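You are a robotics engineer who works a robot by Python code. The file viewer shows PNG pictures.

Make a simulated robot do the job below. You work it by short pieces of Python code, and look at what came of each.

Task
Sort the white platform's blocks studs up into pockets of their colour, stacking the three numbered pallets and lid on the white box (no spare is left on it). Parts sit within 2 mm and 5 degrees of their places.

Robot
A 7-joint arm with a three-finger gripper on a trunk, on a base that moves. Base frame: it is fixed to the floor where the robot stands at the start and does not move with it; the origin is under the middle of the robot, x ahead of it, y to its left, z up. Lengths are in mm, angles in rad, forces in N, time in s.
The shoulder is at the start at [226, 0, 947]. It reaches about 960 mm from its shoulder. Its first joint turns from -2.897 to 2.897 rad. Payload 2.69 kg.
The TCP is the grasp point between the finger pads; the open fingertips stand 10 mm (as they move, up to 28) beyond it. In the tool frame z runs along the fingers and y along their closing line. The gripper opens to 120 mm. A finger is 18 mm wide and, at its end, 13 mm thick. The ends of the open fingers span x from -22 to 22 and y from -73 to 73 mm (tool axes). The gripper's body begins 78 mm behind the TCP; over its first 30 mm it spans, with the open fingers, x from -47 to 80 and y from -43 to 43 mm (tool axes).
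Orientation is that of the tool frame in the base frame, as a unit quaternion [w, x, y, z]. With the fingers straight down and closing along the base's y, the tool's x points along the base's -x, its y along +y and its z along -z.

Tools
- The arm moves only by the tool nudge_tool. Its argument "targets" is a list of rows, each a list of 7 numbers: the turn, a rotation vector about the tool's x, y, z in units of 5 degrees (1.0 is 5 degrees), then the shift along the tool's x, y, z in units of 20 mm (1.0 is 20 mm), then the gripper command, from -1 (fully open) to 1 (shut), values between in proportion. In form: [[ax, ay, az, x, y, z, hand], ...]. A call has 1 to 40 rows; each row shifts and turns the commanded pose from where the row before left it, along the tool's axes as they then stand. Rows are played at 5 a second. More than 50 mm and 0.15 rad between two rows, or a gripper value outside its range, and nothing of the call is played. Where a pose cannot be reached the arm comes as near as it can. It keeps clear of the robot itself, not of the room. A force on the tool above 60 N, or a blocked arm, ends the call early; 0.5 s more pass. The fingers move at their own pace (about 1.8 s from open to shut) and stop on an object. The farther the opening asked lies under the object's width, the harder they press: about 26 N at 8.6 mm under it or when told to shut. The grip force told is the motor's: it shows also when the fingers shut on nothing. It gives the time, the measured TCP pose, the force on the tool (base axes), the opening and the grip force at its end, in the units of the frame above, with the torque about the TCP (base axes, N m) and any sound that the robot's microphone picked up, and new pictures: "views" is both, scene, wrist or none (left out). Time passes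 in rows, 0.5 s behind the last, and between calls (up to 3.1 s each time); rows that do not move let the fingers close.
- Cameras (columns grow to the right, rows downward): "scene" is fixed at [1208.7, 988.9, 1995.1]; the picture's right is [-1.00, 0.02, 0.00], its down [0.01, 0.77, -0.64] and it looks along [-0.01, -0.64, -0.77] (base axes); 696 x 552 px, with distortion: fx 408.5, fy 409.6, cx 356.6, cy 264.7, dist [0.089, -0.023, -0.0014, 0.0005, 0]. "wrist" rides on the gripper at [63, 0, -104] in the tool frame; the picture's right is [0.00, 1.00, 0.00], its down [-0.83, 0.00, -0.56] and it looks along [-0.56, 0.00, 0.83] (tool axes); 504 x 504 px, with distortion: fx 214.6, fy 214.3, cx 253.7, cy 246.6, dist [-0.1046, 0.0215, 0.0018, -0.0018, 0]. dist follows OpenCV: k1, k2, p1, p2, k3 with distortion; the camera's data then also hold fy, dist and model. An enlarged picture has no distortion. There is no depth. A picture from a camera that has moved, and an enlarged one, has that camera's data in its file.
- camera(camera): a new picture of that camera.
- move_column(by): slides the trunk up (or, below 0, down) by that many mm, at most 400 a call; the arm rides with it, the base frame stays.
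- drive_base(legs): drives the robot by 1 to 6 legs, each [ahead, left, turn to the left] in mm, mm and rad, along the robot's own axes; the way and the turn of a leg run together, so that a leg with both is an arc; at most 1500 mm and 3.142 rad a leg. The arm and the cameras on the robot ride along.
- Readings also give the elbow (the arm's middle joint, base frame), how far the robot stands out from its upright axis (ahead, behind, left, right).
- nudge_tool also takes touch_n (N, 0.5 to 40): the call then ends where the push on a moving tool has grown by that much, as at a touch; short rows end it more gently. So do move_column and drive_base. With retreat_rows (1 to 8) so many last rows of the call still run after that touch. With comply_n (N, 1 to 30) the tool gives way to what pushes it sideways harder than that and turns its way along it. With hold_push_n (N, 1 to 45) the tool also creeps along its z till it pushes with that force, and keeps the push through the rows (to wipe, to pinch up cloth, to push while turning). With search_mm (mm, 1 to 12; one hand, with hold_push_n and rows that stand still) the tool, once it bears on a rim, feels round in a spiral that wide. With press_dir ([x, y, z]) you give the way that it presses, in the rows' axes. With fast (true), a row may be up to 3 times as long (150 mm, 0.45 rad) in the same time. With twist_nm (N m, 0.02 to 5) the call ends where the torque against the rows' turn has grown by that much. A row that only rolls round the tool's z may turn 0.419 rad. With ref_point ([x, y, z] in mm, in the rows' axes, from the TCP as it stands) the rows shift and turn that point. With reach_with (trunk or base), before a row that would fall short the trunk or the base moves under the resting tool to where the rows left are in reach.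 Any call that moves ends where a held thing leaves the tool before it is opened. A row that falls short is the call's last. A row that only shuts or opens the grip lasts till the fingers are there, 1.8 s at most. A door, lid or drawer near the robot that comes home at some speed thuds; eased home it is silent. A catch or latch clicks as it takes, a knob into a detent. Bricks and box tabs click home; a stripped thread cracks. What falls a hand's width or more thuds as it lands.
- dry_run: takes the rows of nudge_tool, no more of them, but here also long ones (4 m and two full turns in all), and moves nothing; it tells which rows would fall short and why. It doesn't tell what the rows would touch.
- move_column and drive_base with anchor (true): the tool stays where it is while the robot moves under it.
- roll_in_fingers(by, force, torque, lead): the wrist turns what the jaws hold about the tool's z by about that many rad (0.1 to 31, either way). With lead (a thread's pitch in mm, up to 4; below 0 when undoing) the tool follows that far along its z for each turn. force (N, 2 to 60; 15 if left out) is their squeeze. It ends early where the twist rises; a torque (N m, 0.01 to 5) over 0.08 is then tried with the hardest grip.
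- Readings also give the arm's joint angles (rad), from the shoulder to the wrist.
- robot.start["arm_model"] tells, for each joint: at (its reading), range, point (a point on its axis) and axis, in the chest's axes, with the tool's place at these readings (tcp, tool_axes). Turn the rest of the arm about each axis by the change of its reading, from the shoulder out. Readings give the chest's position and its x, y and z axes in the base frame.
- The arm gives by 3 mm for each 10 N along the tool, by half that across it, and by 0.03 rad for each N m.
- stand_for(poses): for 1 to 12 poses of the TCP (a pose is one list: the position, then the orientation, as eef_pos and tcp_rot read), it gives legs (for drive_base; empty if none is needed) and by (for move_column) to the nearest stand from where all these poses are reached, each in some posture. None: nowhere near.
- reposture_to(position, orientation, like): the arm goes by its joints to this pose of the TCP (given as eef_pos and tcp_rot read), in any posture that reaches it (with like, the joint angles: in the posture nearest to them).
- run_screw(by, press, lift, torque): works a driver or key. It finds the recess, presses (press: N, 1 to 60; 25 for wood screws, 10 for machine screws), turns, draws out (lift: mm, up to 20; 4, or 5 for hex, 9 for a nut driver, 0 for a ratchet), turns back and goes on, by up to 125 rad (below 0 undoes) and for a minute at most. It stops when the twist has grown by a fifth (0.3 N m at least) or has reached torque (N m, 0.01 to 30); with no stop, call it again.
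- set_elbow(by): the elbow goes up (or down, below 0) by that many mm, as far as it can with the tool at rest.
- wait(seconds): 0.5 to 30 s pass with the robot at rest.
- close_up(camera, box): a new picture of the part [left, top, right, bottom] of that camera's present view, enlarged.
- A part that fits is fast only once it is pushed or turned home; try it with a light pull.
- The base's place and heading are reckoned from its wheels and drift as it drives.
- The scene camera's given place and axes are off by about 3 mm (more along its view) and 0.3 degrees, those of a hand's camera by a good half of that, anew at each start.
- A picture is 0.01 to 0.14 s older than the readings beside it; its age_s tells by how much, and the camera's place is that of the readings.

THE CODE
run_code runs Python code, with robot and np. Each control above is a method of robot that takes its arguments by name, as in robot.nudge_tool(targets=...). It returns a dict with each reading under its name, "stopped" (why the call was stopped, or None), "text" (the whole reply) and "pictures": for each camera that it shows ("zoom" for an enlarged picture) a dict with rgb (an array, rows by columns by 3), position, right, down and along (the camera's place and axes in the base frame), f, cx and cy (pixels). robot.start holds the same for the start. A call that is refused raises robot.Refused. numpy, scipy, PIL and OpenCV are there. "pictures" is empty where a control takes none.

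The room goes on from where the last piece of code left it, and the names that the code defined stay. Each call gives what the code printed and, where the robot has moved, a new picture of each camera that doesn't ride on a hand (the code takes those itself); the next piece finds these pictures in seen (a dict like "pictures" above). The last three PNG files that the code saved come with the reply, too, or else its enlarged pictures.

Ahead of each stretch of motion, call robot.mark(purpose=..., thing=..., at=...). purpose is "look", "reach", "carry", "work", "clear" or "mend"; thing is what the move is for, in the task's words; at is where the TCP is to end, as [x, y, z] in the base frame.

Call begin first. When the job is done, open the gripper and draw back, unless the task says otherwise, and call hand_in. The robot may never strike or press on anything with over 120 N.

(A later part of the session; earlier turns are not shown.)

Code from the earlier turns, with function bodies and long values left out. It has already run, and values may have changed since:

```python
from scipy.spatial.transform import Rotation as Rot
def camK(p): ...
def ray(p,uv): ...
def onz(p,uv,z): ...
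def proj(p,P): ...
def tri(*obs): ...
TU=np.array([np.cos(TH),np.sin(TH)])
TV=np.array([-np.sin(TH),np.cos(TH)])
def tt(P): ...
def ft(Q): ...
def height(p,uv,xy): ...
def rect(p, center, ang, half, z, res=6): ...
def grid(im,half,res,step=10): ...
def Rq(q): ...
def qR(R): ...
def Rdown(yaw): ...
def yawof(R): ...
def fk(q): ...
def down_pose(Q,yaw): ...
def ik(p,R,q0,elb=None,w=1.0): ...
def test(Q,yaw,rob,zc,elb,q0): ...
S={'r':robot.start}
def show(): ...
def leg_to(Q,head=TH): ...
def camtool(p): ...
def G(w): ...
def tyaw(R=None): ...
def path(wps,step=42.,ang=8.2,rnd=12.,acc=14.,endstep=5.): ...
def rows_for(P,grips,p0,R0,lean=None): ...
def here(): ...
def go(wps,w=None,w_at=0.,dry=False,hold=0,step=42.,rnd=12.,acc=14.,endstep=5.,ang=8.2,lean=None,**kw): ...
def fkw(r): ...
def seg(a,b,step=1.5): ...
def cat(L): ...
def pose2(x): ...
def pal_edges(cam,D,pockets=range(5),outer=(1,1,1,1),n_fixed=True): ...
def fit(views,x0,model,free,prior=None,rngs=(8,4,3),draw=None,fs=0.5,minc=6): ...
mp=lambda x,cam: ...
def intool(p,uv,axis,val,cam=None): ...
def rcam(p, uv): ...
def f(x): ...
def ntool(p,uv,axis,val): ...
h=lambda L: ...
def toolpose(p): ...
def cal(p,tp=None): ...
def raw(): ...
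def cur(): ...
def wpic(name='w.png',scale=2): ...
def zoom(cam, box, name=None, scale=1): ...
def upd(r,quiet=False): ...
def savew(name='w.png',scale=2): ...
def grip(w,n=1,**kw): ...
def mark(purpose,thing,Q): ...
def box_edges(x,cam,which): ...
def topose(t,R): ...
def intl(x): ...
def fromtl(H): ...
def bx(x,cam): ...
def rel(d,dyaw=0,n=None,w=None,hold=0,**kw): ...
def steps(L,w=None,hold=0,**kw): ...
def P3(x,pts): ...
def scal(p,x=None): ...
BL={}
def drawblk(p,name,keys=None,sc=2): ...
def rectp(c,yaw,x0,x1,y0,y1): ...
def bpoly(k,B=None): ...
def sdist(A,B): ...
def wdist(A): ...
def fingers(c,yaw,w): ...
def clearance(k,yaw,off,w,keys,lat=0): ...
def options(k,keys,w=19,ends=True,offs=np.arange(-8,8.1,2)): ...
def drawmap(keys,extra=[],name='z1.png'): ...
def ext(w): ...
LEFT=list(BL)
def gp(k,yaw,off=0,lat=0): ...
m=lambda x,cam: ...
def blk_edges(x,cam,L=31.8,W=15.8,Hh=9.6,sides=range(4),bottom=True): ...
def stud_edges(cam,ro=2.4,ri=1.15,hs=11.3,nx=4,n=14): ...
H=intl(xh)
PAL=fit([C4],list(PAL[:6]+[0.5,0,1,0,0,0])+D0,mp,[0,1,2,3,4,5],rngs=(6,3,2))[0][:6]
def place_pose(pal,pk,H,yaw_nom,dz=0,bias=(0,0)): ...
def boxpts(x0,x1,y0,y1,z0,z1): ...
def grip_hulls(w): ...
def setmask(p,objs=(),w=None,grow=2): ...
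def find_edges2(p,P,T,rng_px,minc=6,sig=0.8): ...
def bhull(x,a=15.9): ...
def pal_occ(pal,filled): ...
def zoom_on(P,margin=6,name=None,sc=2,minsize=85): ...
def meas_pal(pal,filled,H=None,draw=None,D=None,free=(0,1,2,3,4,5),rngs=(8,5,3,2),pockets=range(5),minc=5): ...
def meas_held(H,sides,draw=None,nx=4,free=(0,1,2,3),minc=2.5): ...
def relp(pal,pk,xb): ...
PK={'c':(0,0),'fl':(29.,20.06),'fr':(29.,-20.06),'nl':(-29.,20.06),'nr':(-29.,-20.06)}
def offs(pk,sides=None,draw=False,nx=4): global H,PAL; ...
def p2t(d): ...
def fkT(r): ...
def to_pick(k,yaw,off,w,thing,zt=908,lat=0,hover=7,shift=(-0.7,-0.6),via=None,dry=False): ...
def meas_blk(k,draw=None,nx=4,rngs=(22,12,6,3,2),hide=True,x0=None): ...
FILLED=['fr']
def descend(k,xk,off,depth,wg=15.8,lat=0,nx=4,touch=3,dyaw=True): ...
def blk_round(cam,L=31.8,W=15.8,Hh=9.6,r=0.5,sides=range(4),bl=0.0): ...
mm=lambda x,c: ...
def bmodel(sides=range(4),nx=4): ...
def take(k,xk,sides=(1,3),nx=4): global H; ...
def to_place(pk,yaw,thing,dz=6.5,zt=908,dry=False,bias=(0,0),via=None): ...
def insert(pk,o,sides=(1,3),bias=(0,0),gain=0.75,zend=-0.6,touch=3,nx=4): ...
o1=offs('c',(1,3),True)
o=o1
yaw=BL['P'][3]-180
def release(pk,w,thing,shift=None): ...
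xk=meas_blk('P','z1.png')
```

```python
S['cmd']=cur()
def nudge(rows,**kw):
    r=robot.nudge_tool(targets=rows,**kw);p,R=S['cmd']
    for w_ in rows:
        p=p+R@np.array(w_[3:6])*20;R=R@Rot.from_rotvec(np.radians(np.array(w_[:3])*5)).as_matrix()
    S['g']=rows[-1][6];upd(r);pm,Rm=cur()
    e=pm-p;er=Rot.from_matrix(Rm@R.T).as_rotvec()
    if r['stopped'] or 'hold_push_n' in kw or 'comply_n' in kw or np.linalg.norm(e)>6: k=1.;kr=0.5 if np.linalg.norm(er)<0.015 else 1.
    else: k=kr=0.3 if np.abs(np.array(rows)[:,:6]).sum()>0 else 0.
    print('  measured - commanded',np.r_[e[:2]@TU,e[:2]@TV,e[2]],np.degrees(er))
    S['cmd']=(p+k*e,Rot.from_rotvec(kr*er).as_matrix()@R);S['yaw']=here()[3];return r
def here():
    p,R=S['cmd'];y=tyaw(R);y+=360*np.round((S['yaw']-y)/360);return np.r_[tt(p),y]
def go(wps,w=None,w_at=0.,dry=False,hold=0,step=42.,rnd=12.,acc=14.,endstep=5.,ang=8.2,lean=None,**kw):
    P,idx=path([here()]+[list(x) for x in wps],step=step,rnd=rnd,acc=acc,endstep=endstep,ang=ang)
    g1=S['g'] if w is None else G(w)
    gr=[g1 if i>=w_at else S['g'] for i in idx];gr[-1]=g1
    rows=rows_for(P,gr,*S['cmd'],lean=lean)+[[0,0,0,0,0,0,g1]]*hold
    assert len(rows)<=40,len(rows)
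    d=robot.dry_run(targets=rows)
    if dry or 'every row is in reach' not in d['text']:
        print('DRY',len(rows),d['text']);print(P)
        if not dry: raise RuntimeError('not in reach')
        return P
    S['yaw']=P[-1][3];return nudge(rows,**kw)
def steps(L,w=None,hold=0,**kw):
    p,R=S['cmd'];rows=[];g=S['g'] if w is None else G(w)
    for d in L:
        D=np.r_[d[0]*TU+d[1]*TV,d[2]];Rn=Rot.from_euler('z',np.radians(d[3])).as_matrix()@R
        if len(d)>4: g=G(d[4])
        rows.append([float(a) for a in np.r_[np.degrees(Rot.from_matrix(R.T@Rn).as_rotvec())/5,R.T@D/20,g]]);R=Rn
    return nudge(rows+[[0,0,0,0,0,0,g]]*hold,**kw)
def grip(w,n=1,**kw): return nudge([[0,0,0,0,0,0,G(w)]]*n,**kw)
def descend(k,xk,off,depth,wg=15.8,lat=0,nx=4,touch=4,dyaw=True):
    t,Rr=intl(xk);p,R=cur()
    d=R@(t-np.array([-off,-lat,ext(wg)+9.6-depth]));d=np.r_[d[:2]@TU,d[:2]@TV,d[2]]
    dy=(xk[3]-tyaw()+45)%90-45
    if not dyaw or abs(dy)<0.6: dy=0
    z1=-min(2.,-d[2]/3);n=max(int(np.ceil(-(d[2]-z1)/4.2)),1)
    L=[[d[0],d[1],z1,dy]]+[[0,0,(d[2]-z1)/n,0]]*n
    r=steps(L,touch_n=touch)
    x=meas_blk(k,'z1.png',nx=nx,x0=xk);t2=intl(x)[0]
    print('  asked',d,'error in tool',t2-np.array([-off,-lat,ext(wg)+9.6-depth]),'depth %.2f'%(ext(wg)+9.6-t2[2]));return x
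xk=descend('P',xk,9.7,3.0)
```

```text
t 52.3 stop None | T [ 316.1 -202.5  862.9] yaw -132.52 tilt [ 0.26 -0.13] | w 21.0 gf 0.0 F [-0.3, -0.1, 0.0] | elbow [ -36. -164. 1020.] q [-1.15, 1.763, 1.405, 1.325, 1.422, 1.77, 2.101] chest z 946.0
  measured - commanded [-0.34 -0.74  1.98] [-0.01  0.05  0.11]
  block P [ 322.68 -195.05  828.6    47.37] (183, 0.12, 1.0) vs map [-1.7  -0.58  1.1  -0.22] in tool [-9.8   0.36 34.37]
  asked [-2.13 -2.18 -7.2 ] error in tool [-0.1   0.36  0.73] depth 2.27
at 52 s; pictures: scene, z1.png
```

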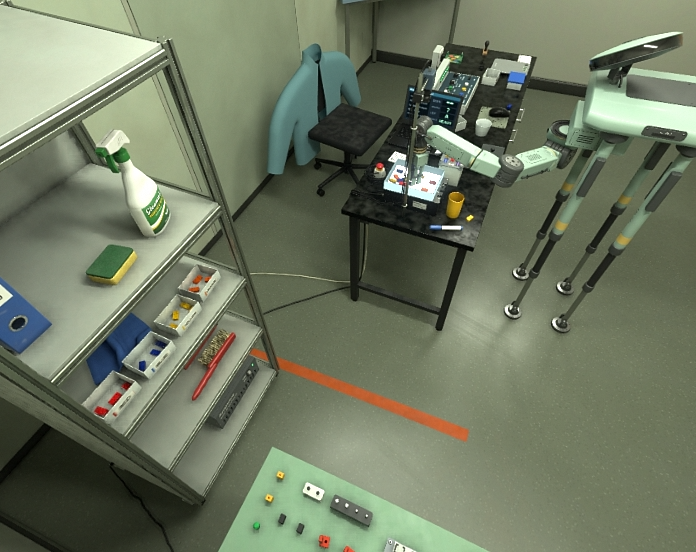

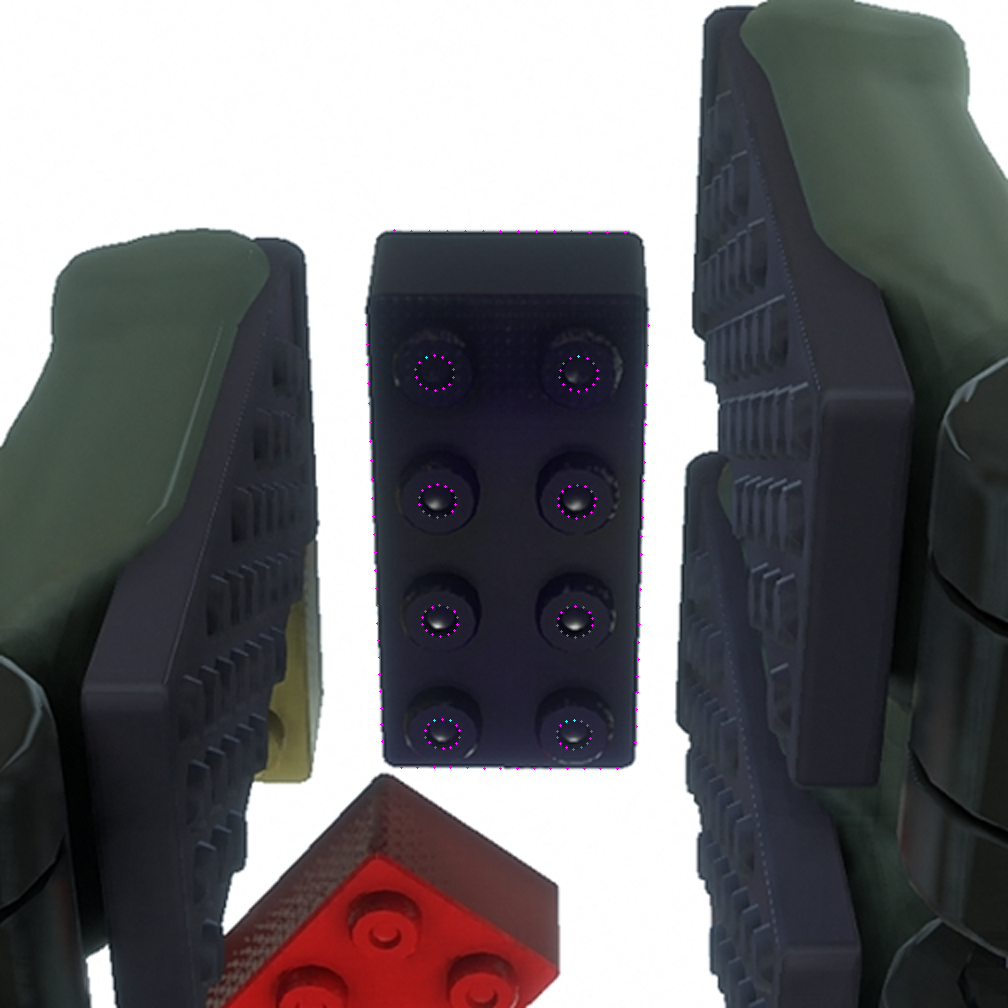

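```python
r=steps([[0,0,-1.3,0],[0,0,0,0],[0,0,0,0,10.5]],hold=1)
xk[2]=cur()[0][2]-33.2
take('P',xk)
```

```text
t 53.8 stop None | T [ 316.4 -202.3  861. ] yaw -132.53 tilt [ 0.3  -0.15] | w 16.0 gf 15.4 F [-0.7, 0.4, 0.7] | elbow [ -35. -161. 1018.] q [-1.152, 1.761, 1.407, 1.328, 1.422, 1.768, 2.1] chest z 946.1
  measured - commanded [ 0.03 -0.27  0.75] [-0.03 -0.01  0.07]
  held [-9.78 -0.16 33.18] yaw in tool -179.75 (133, 0.08, 1.0) free tilt [0.01 0.1 ] depth 3.49
at 54 s; pictures: scene, z1.png
```

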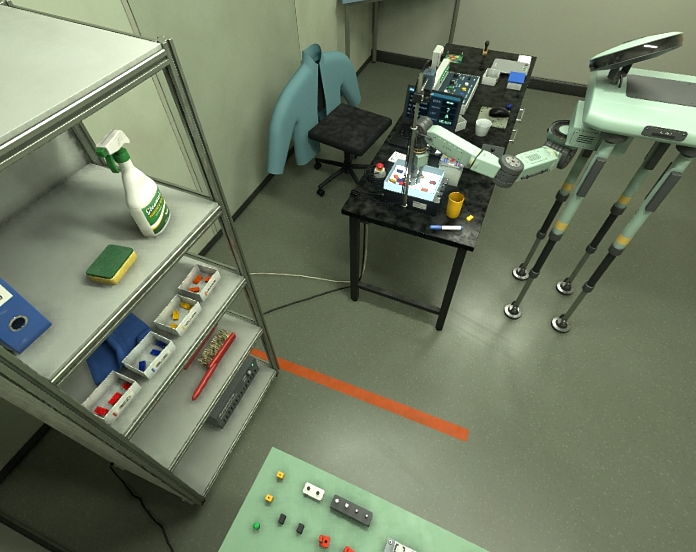

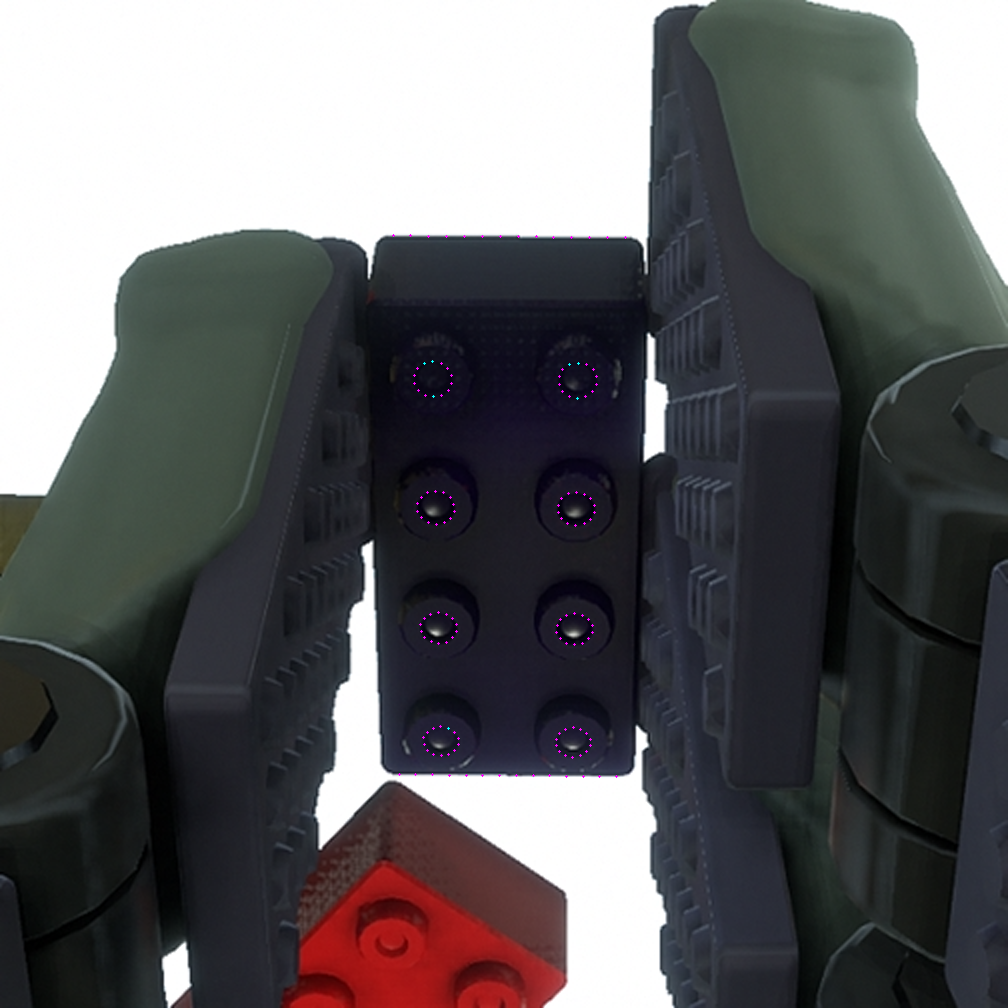

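```python
r=to_place('nl',-90,'purple block',dz=7.5,bias=(-0.2,0))
o=offs('nl',(1,3),True)
def meas_placed(pk,nx=4,draw=None,rngs=(8,5,3,2)):
    x0=topose(P3(PAL,[(*PK[pk],0)])[0],pose2(PAL)[1]@Rot.from_euler('z',np.pi/2).as_matrix())
    v=zoom_on(bhull(x0),8);setmask(v,[bhull(fromtl(H))] if S['r']['gripper_force']>3 else [],grow=0)
    x,q=fit([v],x0,lambda x,c:stud_edges(c,None,1.06,11.36,nx=nx),[0,1,3],rngs=rngs,minc=2.5,draw=draw);return relp(PAL,pk,x),q
print(meas_placed('c',draw='z3.png'),meas_placed('fr'))
```

```text
t 56.8 stop None | T [ 163.4 -403.2  886.5] yaw -89.13 tilt [-0.22  0.09] | w 16.0 gf 15.2 F [-0.6, -0.3, -0.1] | elbow [ -95. -152. 1085.] q [-1.321, 1.934, 1.269, 2.087, 1.105, 1.639, 0.712] chest z 945.1
  measured - commanded [-2.38 -2.75  1.32] [0.09 0.22 0.27]
  held [-9.77 -0.16 33.13] moved [ 0.02  0.01 -0.05] (131, 0.07, 1.0)
  pallet [ 194.06 -410.12  844.59    0.45    0.04   -0.02] (109, 0.12, 1.0)  OFFSET [-1.67 -3.13  8.76  0.17]
(array([-0.38,  0.28, -0.  ,  0.52]), (94, 0.08, 1.0)) (array([ 0.26, -0.21,  0.  ,  0.37]), (111, 0.2, 1.0))
at 57 s; pictures: scene, z1.png, z2.png, z3.png
```

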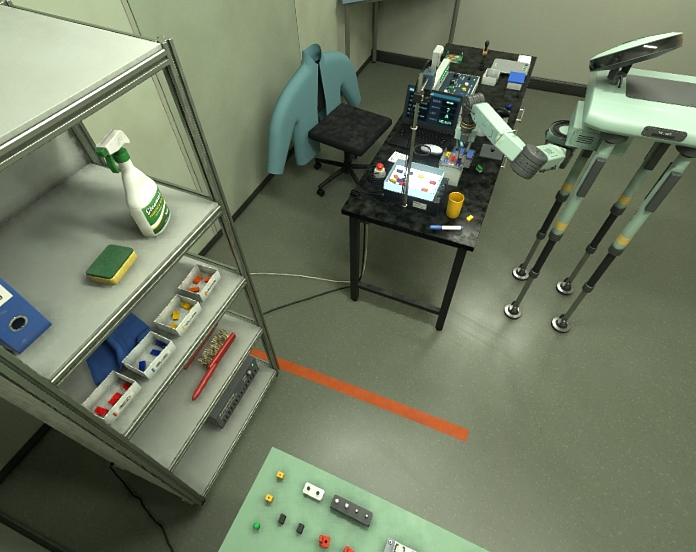

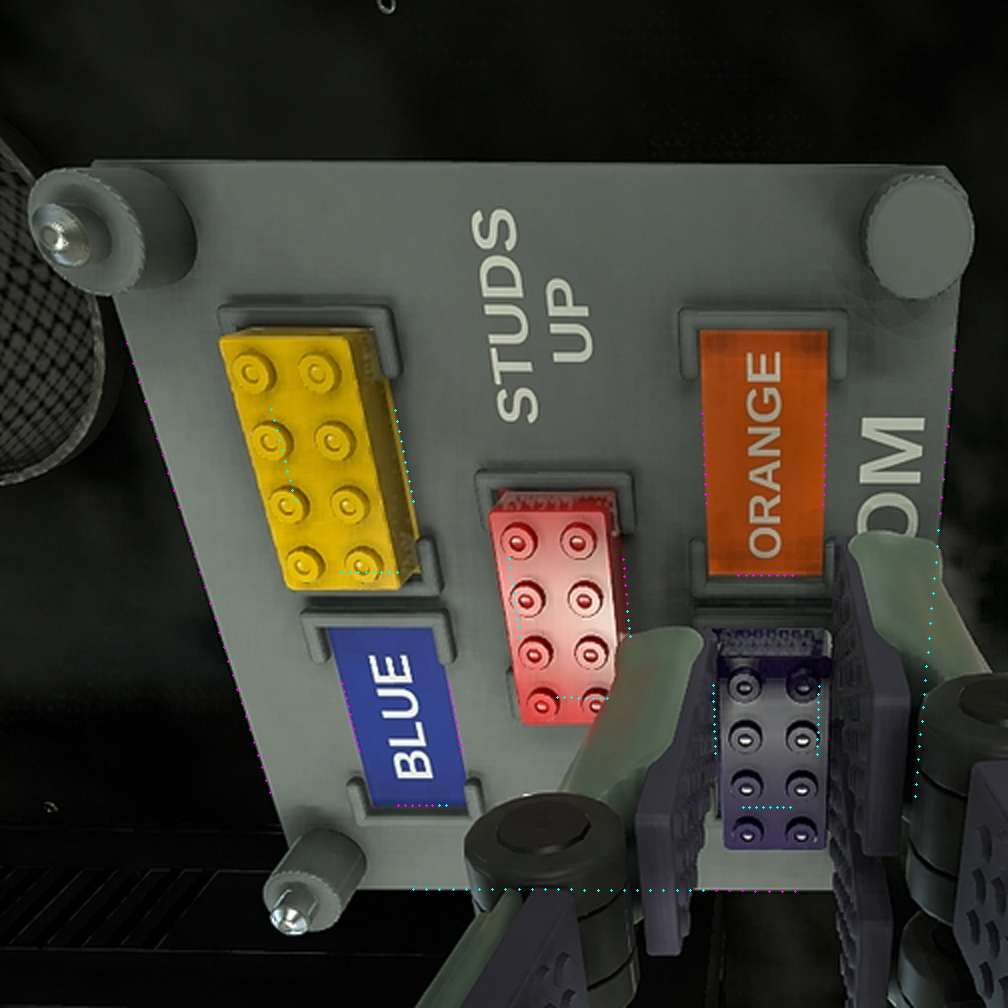

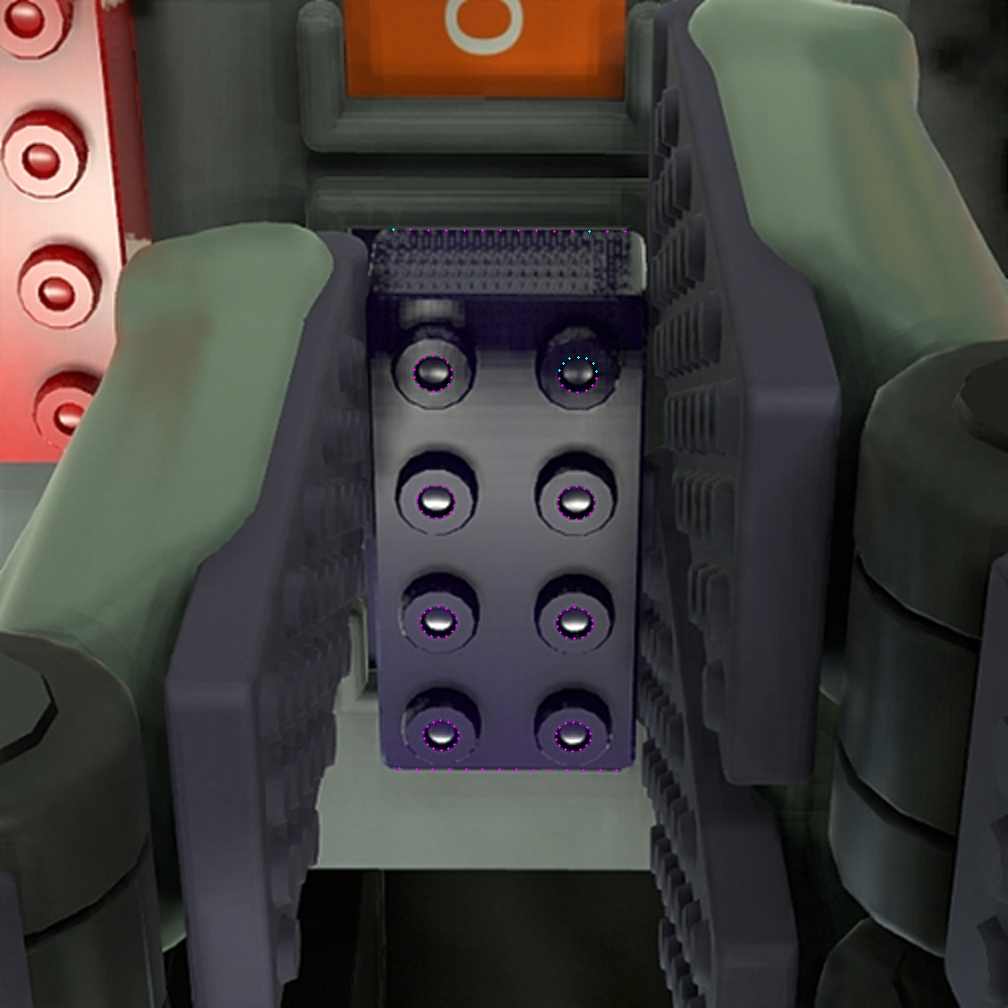

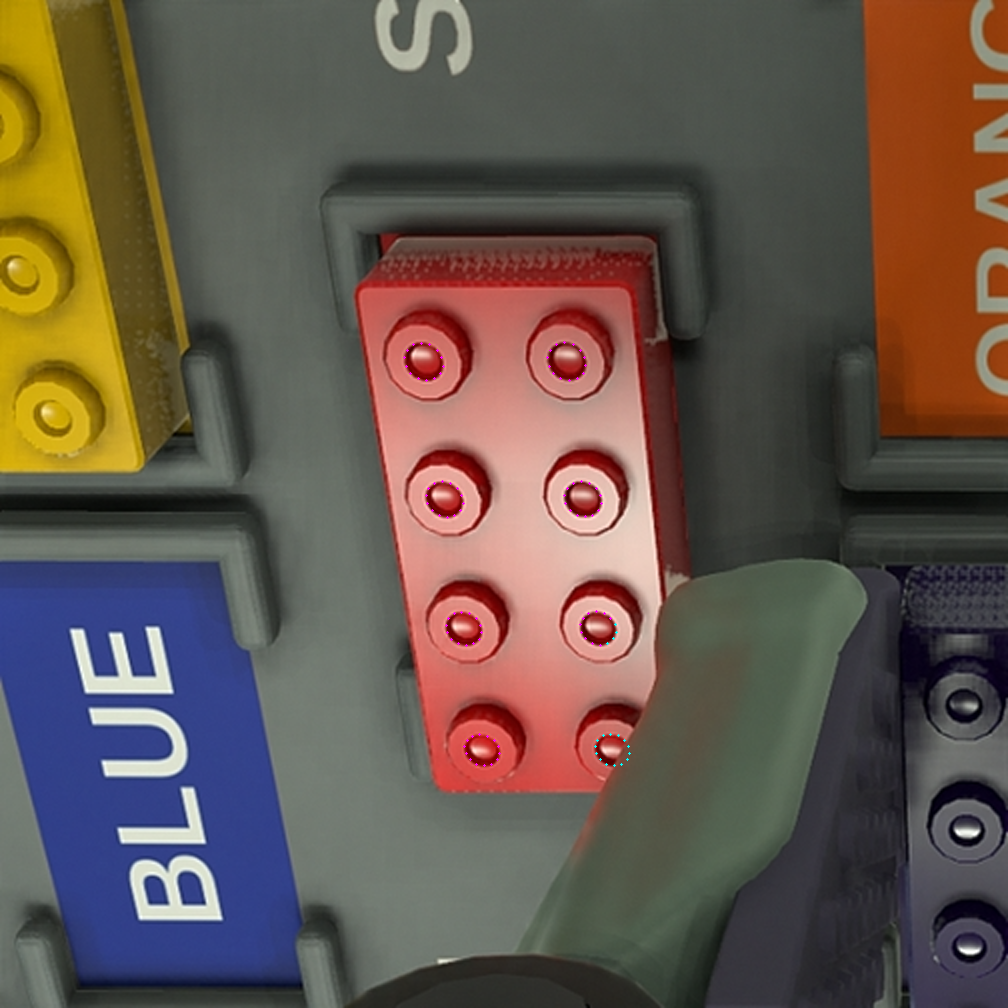

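```python
print(tt(S['r']['eef_pos'])-fkT(S['r']))
def align(pk,o,z=4.8,bias=(0,0),gain=0.9):
    d=-p2t((o[:2]-np.array(bias))*gain);dz=min(z-o[2],0);dy=-o[3] if abs(o[3])>0.6 else 0
    r=steps([[d[0]*.7,d[1]*.7,dz*.4,dy],[d[0]*.3,d[1]*.3,dz*.6,0]],hold=0);o1=offs(pk);print('  asked',d,dz,'got',o1-o);return o1
o=align('nl',o,bias=(-0.25,0))
```

```text
[-0.4   0.42 -0.99]
t 57.4 stop None | T [ 165.7 -399.1  882.7] yaw -89.12 tilt [-0.17  0.06] | w 16.0 gf 14.2 F [-0.7, 0.4, 0.0] | elbow [ -97. -155. 1078.] q [-1.325, 1.927, 1.278, 2.086, 1.115, 1.637, 0.721] chest z 945.1
  measured - commanded [-0.62 -0.63  1.13] [0.03 0.11 0.19]
  pallet [ 194.86 -409.76  844.76    0.45    0.15    0.05] (135, 0.09, 1.0)  OFFSET [-0.13  0.62  4.76  0.18]
  asked [1.26 2.83] -3.9638267051737577 got [ 1.54  3.75 -4.    0.01]
at 57 s; pictures: scene, 202_zoom.png
```

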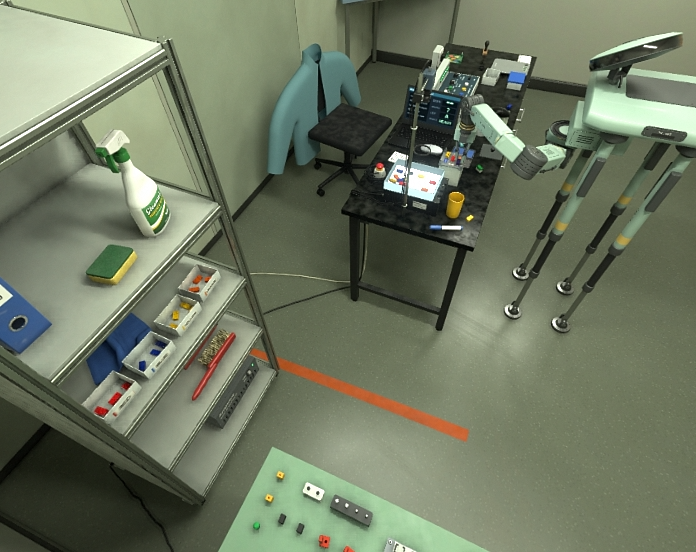

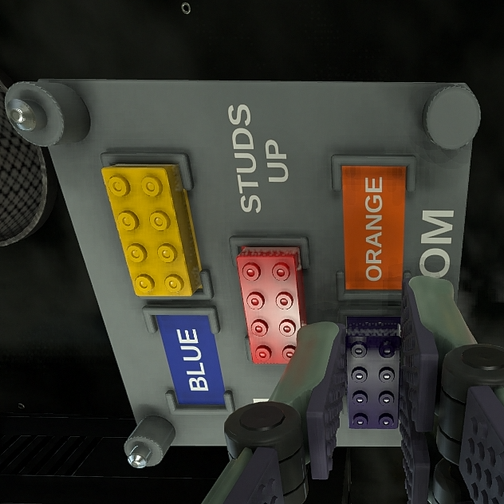

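```python
o=insert('nl',o,bias=(-0.25,0),gain=0.45,zend=0.2,touch=7)
print(meas_placed('c'))
```

```text
t 58.3 stop None | T [ 164.7 -399.8  877.2] yaw -89.16 tilt [-0.24  0.05] | w 16.0 gf 15.3 F [0.8, -0.7, -0.1] | elbow [ -96. -153. 1076.] q [-1.323, 1.923, 1.285, 2.093, 1.122, 1.63, 0.719] chest z 945.1
  measured - commanded [-1.36 -0.93 -0.21] [0.02 0.14 0.1 ]
  held [-9.7  -0.16 33.04] moved [ 0.06 -0.   -0.1 ] (132, 0.08, 1.0)
  pallet [ 193.83 -410.23  843.48    0.4     0.07    0.16] (150, 0.13, 0.97)  OFFSET [-0.11  0.21  0.56  0.18]
  asked [-0.05 -0.28] -4.558955002029773 got [ 0.02 -0.41 -4.2   0.  ]
(array([-0.45,  0.39, -0.  ,  0.47]), (94, 0.1, 1.0))
at 58 s; pictures: scene, z1.png, z2.png
```

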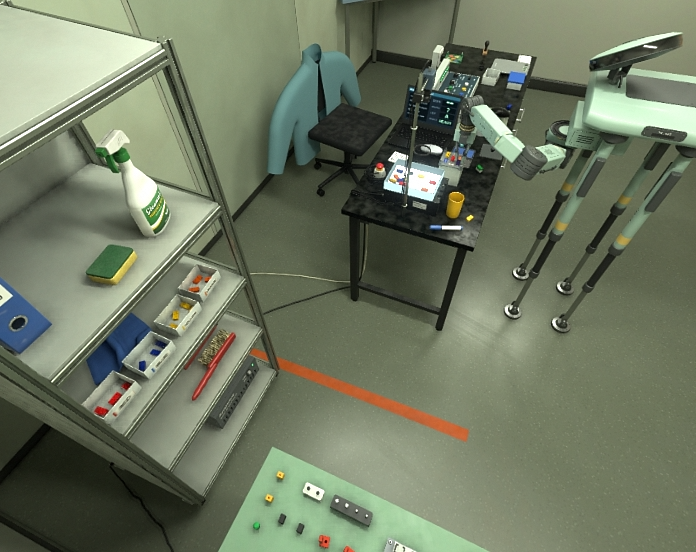

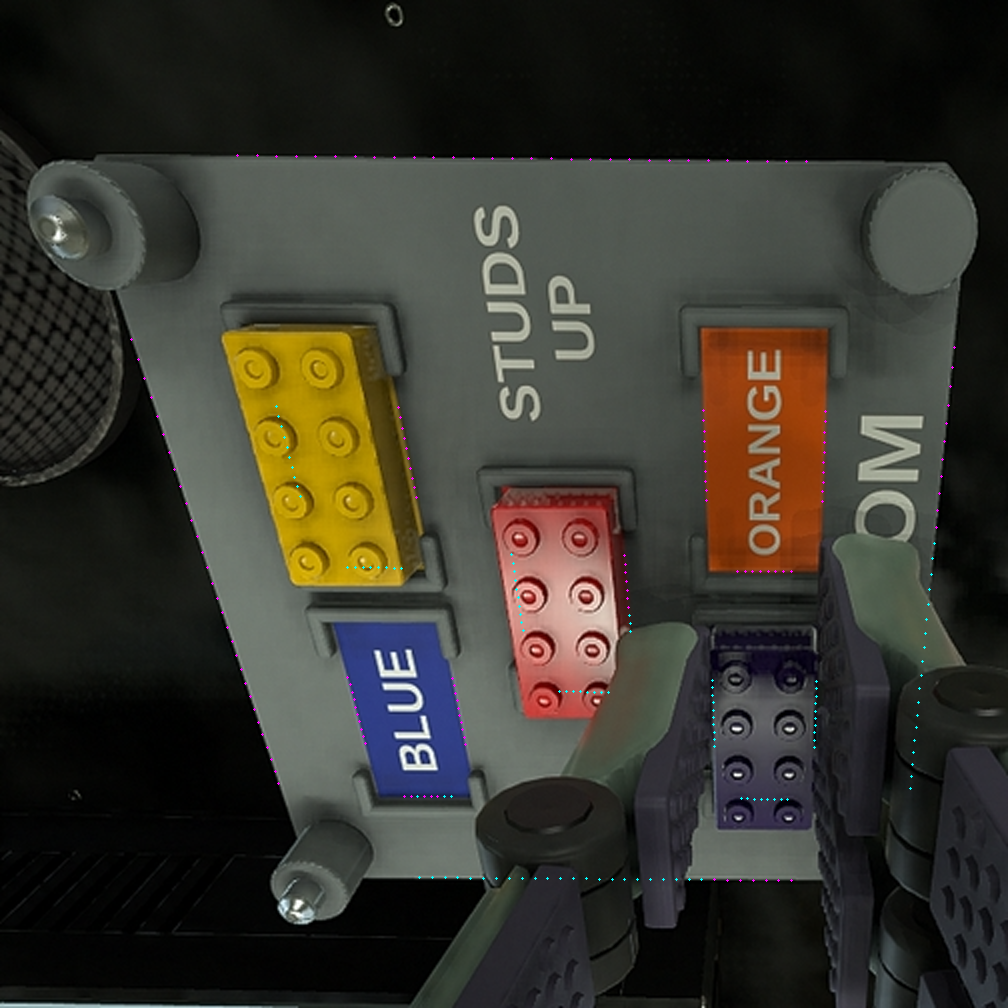

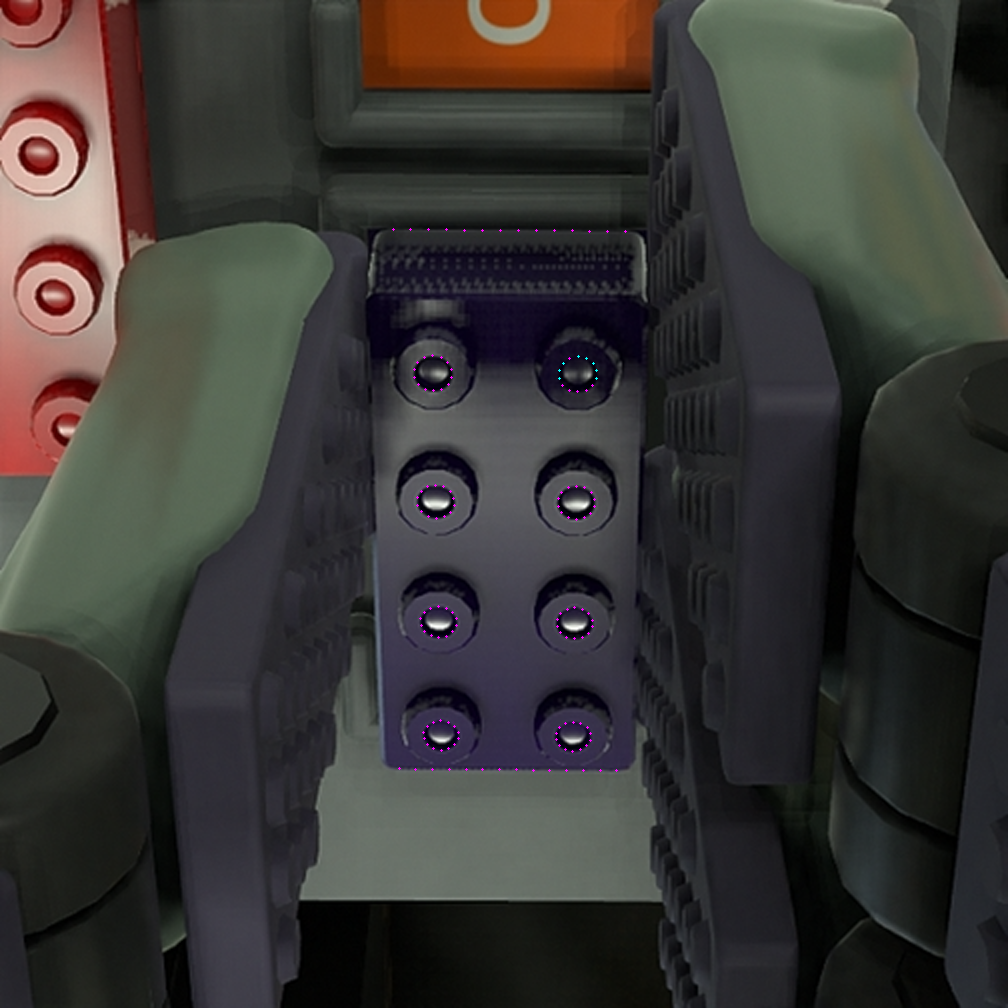

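```python
def release(pk,w,thing,shift=None):
    mark('clear',thing,list(here()[:2])+[PAL[2]+57])
    if shift is None: r=grip(w)
    else: r=steps([[shift[0],shift[1],0,0,w]],hold=1)
    FILLED.append(pk)
    global PAL_
    x,q,v=meas_pal(PAL,FILLED,None,'z2.png');PAL[:]=x[:6]
    for k in FILLED: print('  ',k,*meas_placed(k))
release('nl',19.2,'purple block',shift=(-0.7,0))
yaw=BL['O2'][3];print(clearance('O2',yaw,-2,22,LEFT))
r=to_pick('O2',yaw,-2,22.5,'orange block',hover=8)
savew()
xk=meas_blk('O2','z1.png')
```

```text
t 58.9 stop None | T [ 164.6 -399.8  877.4] yaw -89.16 tilt [-0.24  0.04] | w 19.0 gf 0.0 F [0.3, 1.0, 0.1] | elbow [ -96. -153. 1076.] q [-1.323, 1.922, 1.285, 2.093, 1.122, 1.63, 0.719] chest z 945.1
  measured - commanded [-0.33 -0.58  0.05] [0.   0.1  0.07]
   fr [ 0.16 -0.15  0.    0.28] (110, 0.17, 1.0)
   c [0.21 0.35 0.   0.05] (92, 0.07, 1.0)
   nl [-0.3  -0.37 -0.    0.24] (61, 0.35, 0.97)
(np.float64(19.477488529775652), 'wall')
t 62.5 stop None | T [ 258.6 -173.1  873.4] yaw 0.23 tilt [ 0.22 -0.05] | w 22.7 gf 0.2 F [-0.5, -0.6, 0.1] | elbow [-105. -152. 1081.] q [-1.346, 1.95, 1.559, 1.48, 1.197, 1.611, -0.154] chest z 946.4
  measured - commanded [1.92 0.13 0.71] [-0.05 -0.22 -0.13]
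  block O2 [ 257.41 -174.2   828.54   -0.12] (167, 0.11, 1.0) vs map [-1.95 -1.55  1.04 -0.48] in tool [-1.35  1.1  44.83]
at 63 s; pictures: scene, z2.png, w.png, z1.png
```

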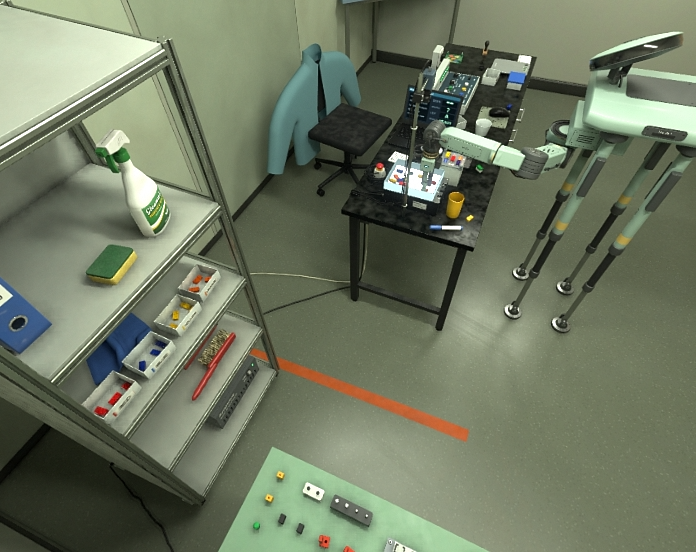

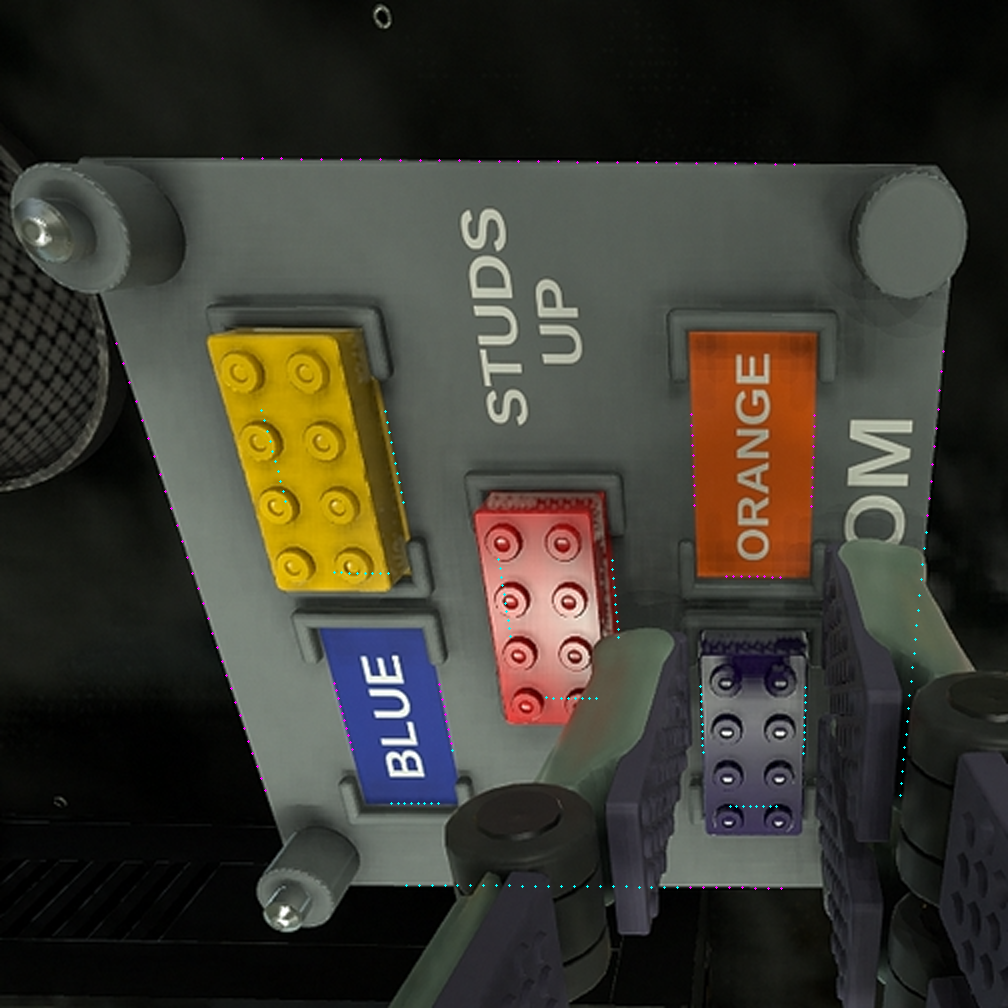

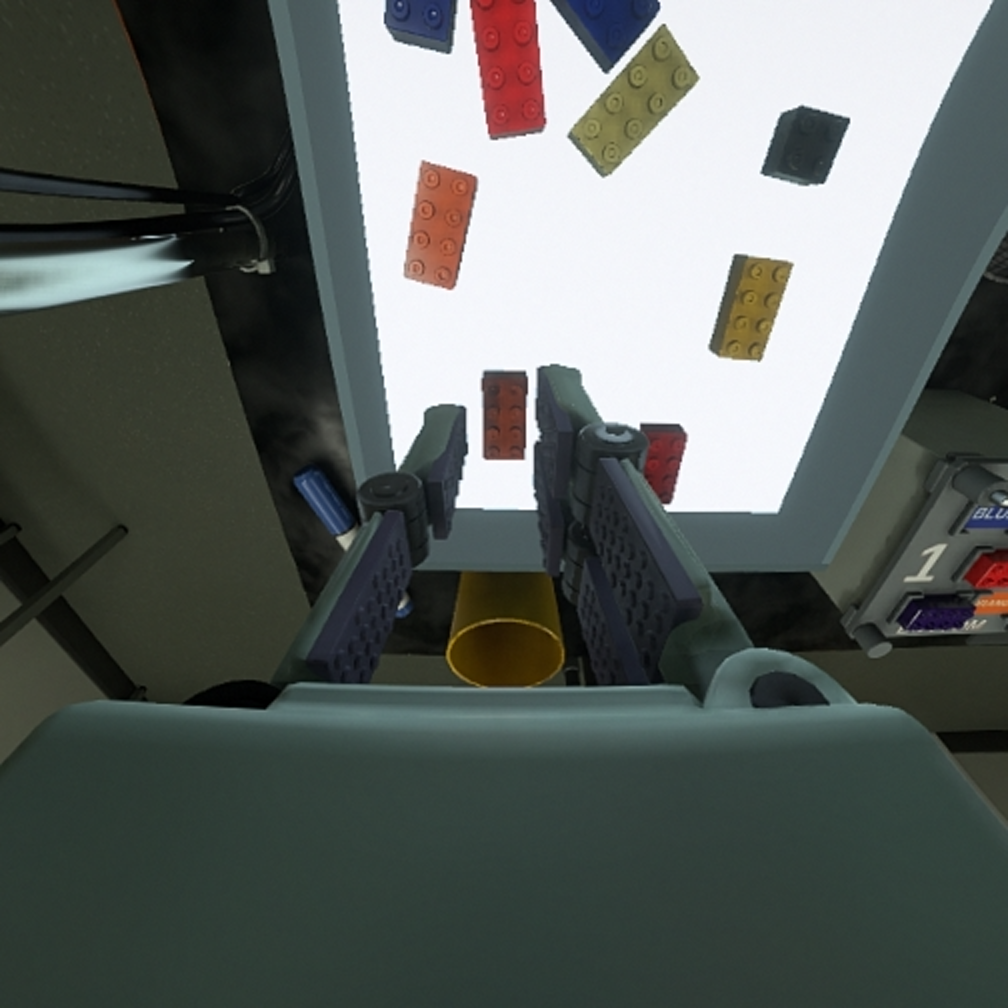

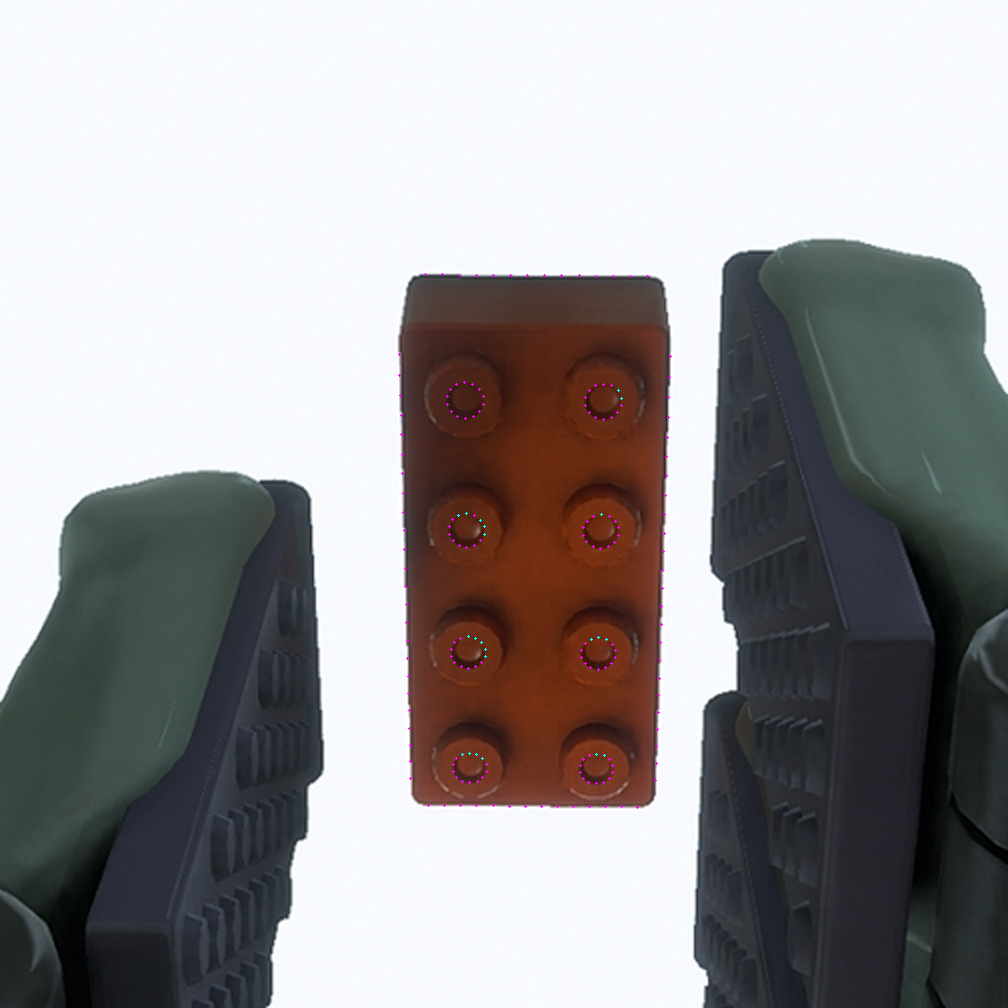

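```python
def pick(k,xk,off,depth=3.5,wg=15.8,nx=4,lat=0,sides=(1,3),dmin=2.7,dmax=5.0):
    xk=descend(k,xk,off,depth,wg,lat,nx)
    t=intl(xk)[0];dp=ext(wg)+9.6-t[2]
    if S['r']['stopped'] or abs(t[1]+lat)>2 or abs(t[0]+off)>2.5: print('CHECK');return xk,False
    if dp<dmin or dp>dmax:
        steps([[0,0,dp-depth,0],[0,0,0,0],[0,0,0,0,wg-5.3]],hold=1);xk=xk.copy();xk[2]=cur()[0][2]-(ext(wg)+9.6-depth)
    else: grip(wg-5.3)
    take(k,xk,sides,nx);return xk,abs(S['r']['width']-wg)<0.8
xk,ok=pick('O2',xk,-2);print(ok)
```

```text
t 63.7 stop None | T [ 256.  -174.   861.1] yaw 0.17 tilt [ 0.21 -0.1 ] | w 22.7 gf 0.1 F [-0.3, -0.1, -0.2] | elbow [-105. -149. 1074.] q [-1.36, 1.937, 1.566, 1.51, 1.208, 1.592, -0.164] chest z 946.4
  measured - commanded [ 2.07  0.33 -0.05] [-0.08 -0.14 -0.15]
  block O2 [ 258.11 -174.28  827.72   -0.17] (173, 0.13, 1.0) vs map [-1.25 -1.64  0.22 -0.54] in tool [ 1.97  0.29 33.42]
  asked [ -3.3  -1.1 -11.7] error in tool [-0.03  0.29  0.27] depth 3.23
t 64.5 stop None | T [ 256.1 -174.3  861.2] yaw 0.18 tilt [ 0.21 -0.1 ] | w 15.8 gf 13.3 F [-0.5, 0.0, -0.3] | elbow [-105. -149. 1074.] q [-1.358, 1.937, 1.566, 1.51, 1.208, 1.592, -0.166] chest z 946.4
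  measured - commanded [ 1.5  -0.13  0.01] [-0.06 -0.1  -0.1 ]
  held [ 1.7  -0.16 33.31] yaw in tool 0.11 (119, 0.14, 1.0) free tilt [-0.23  0.05] depth 3.34
True
at 65 s; pictures: scene, z1.png
```

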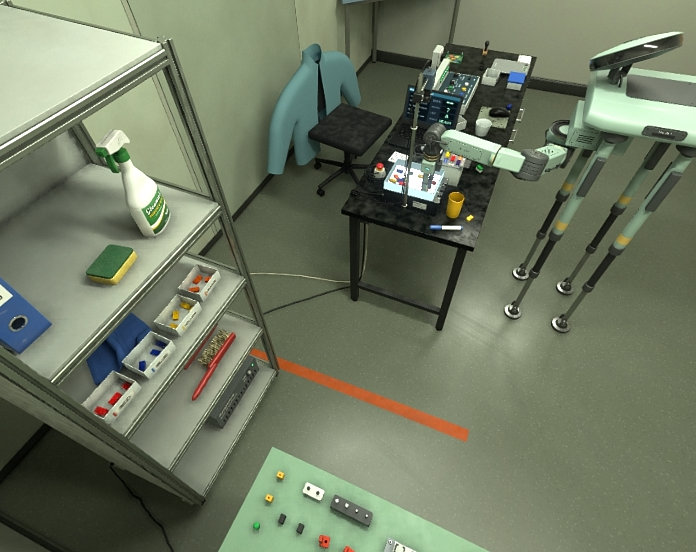

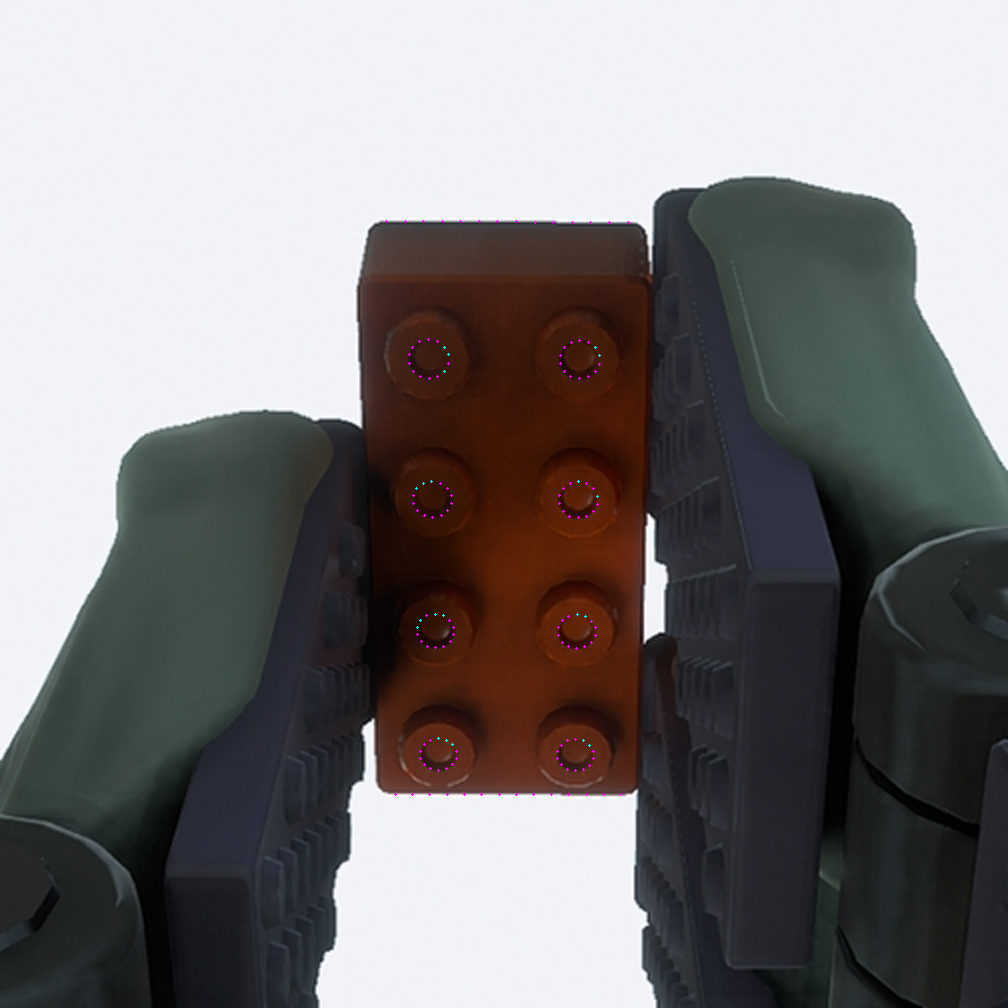

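```python
r=to_place('nr',90,'orange block',dz=9)
savew()
o=offs('nr',(1,3),True)
for k in FILLED: print('  ',k,*meas_placed(k))
```

```text
t 68.3 stop None | T [ 167.1 -431.7  886.4] yaw 90.12 tilt [-0.   -0.11] | w 15.8 gf 13.0 F [0.5, -0.5, -0.3] | elbow [ -72. -166. 1078.] q [-1.248, 1.929, 1.26, 2.101, 1.107, 1.641, -2.505] chest z 945.8
  measured - commanded [1.68 0.48 0.38] [-0.11  0.   -0.39]
  held [ 1.79 -0.12 33.03] moved [ 0.09  0.03 -0.28] (137, 0.14, 0.99)
  pallet [219636.93   1118.95    -48.49      0.38      0.12      0.2 ] (2, 0.0, 1.0)  OFFSET [-219448.26     -69.14       9.15      -0.35]
   fr [ 0. -0.  0. -0.] (0, nan, nan)
   c [ 0. -0.  0. -0.] (0, nan, nan)
   nl [ 0. -0.  0. -0.] (0, nan, nan)
at 68 s; pictures: scene, w.png, z1.png, z2.png
```

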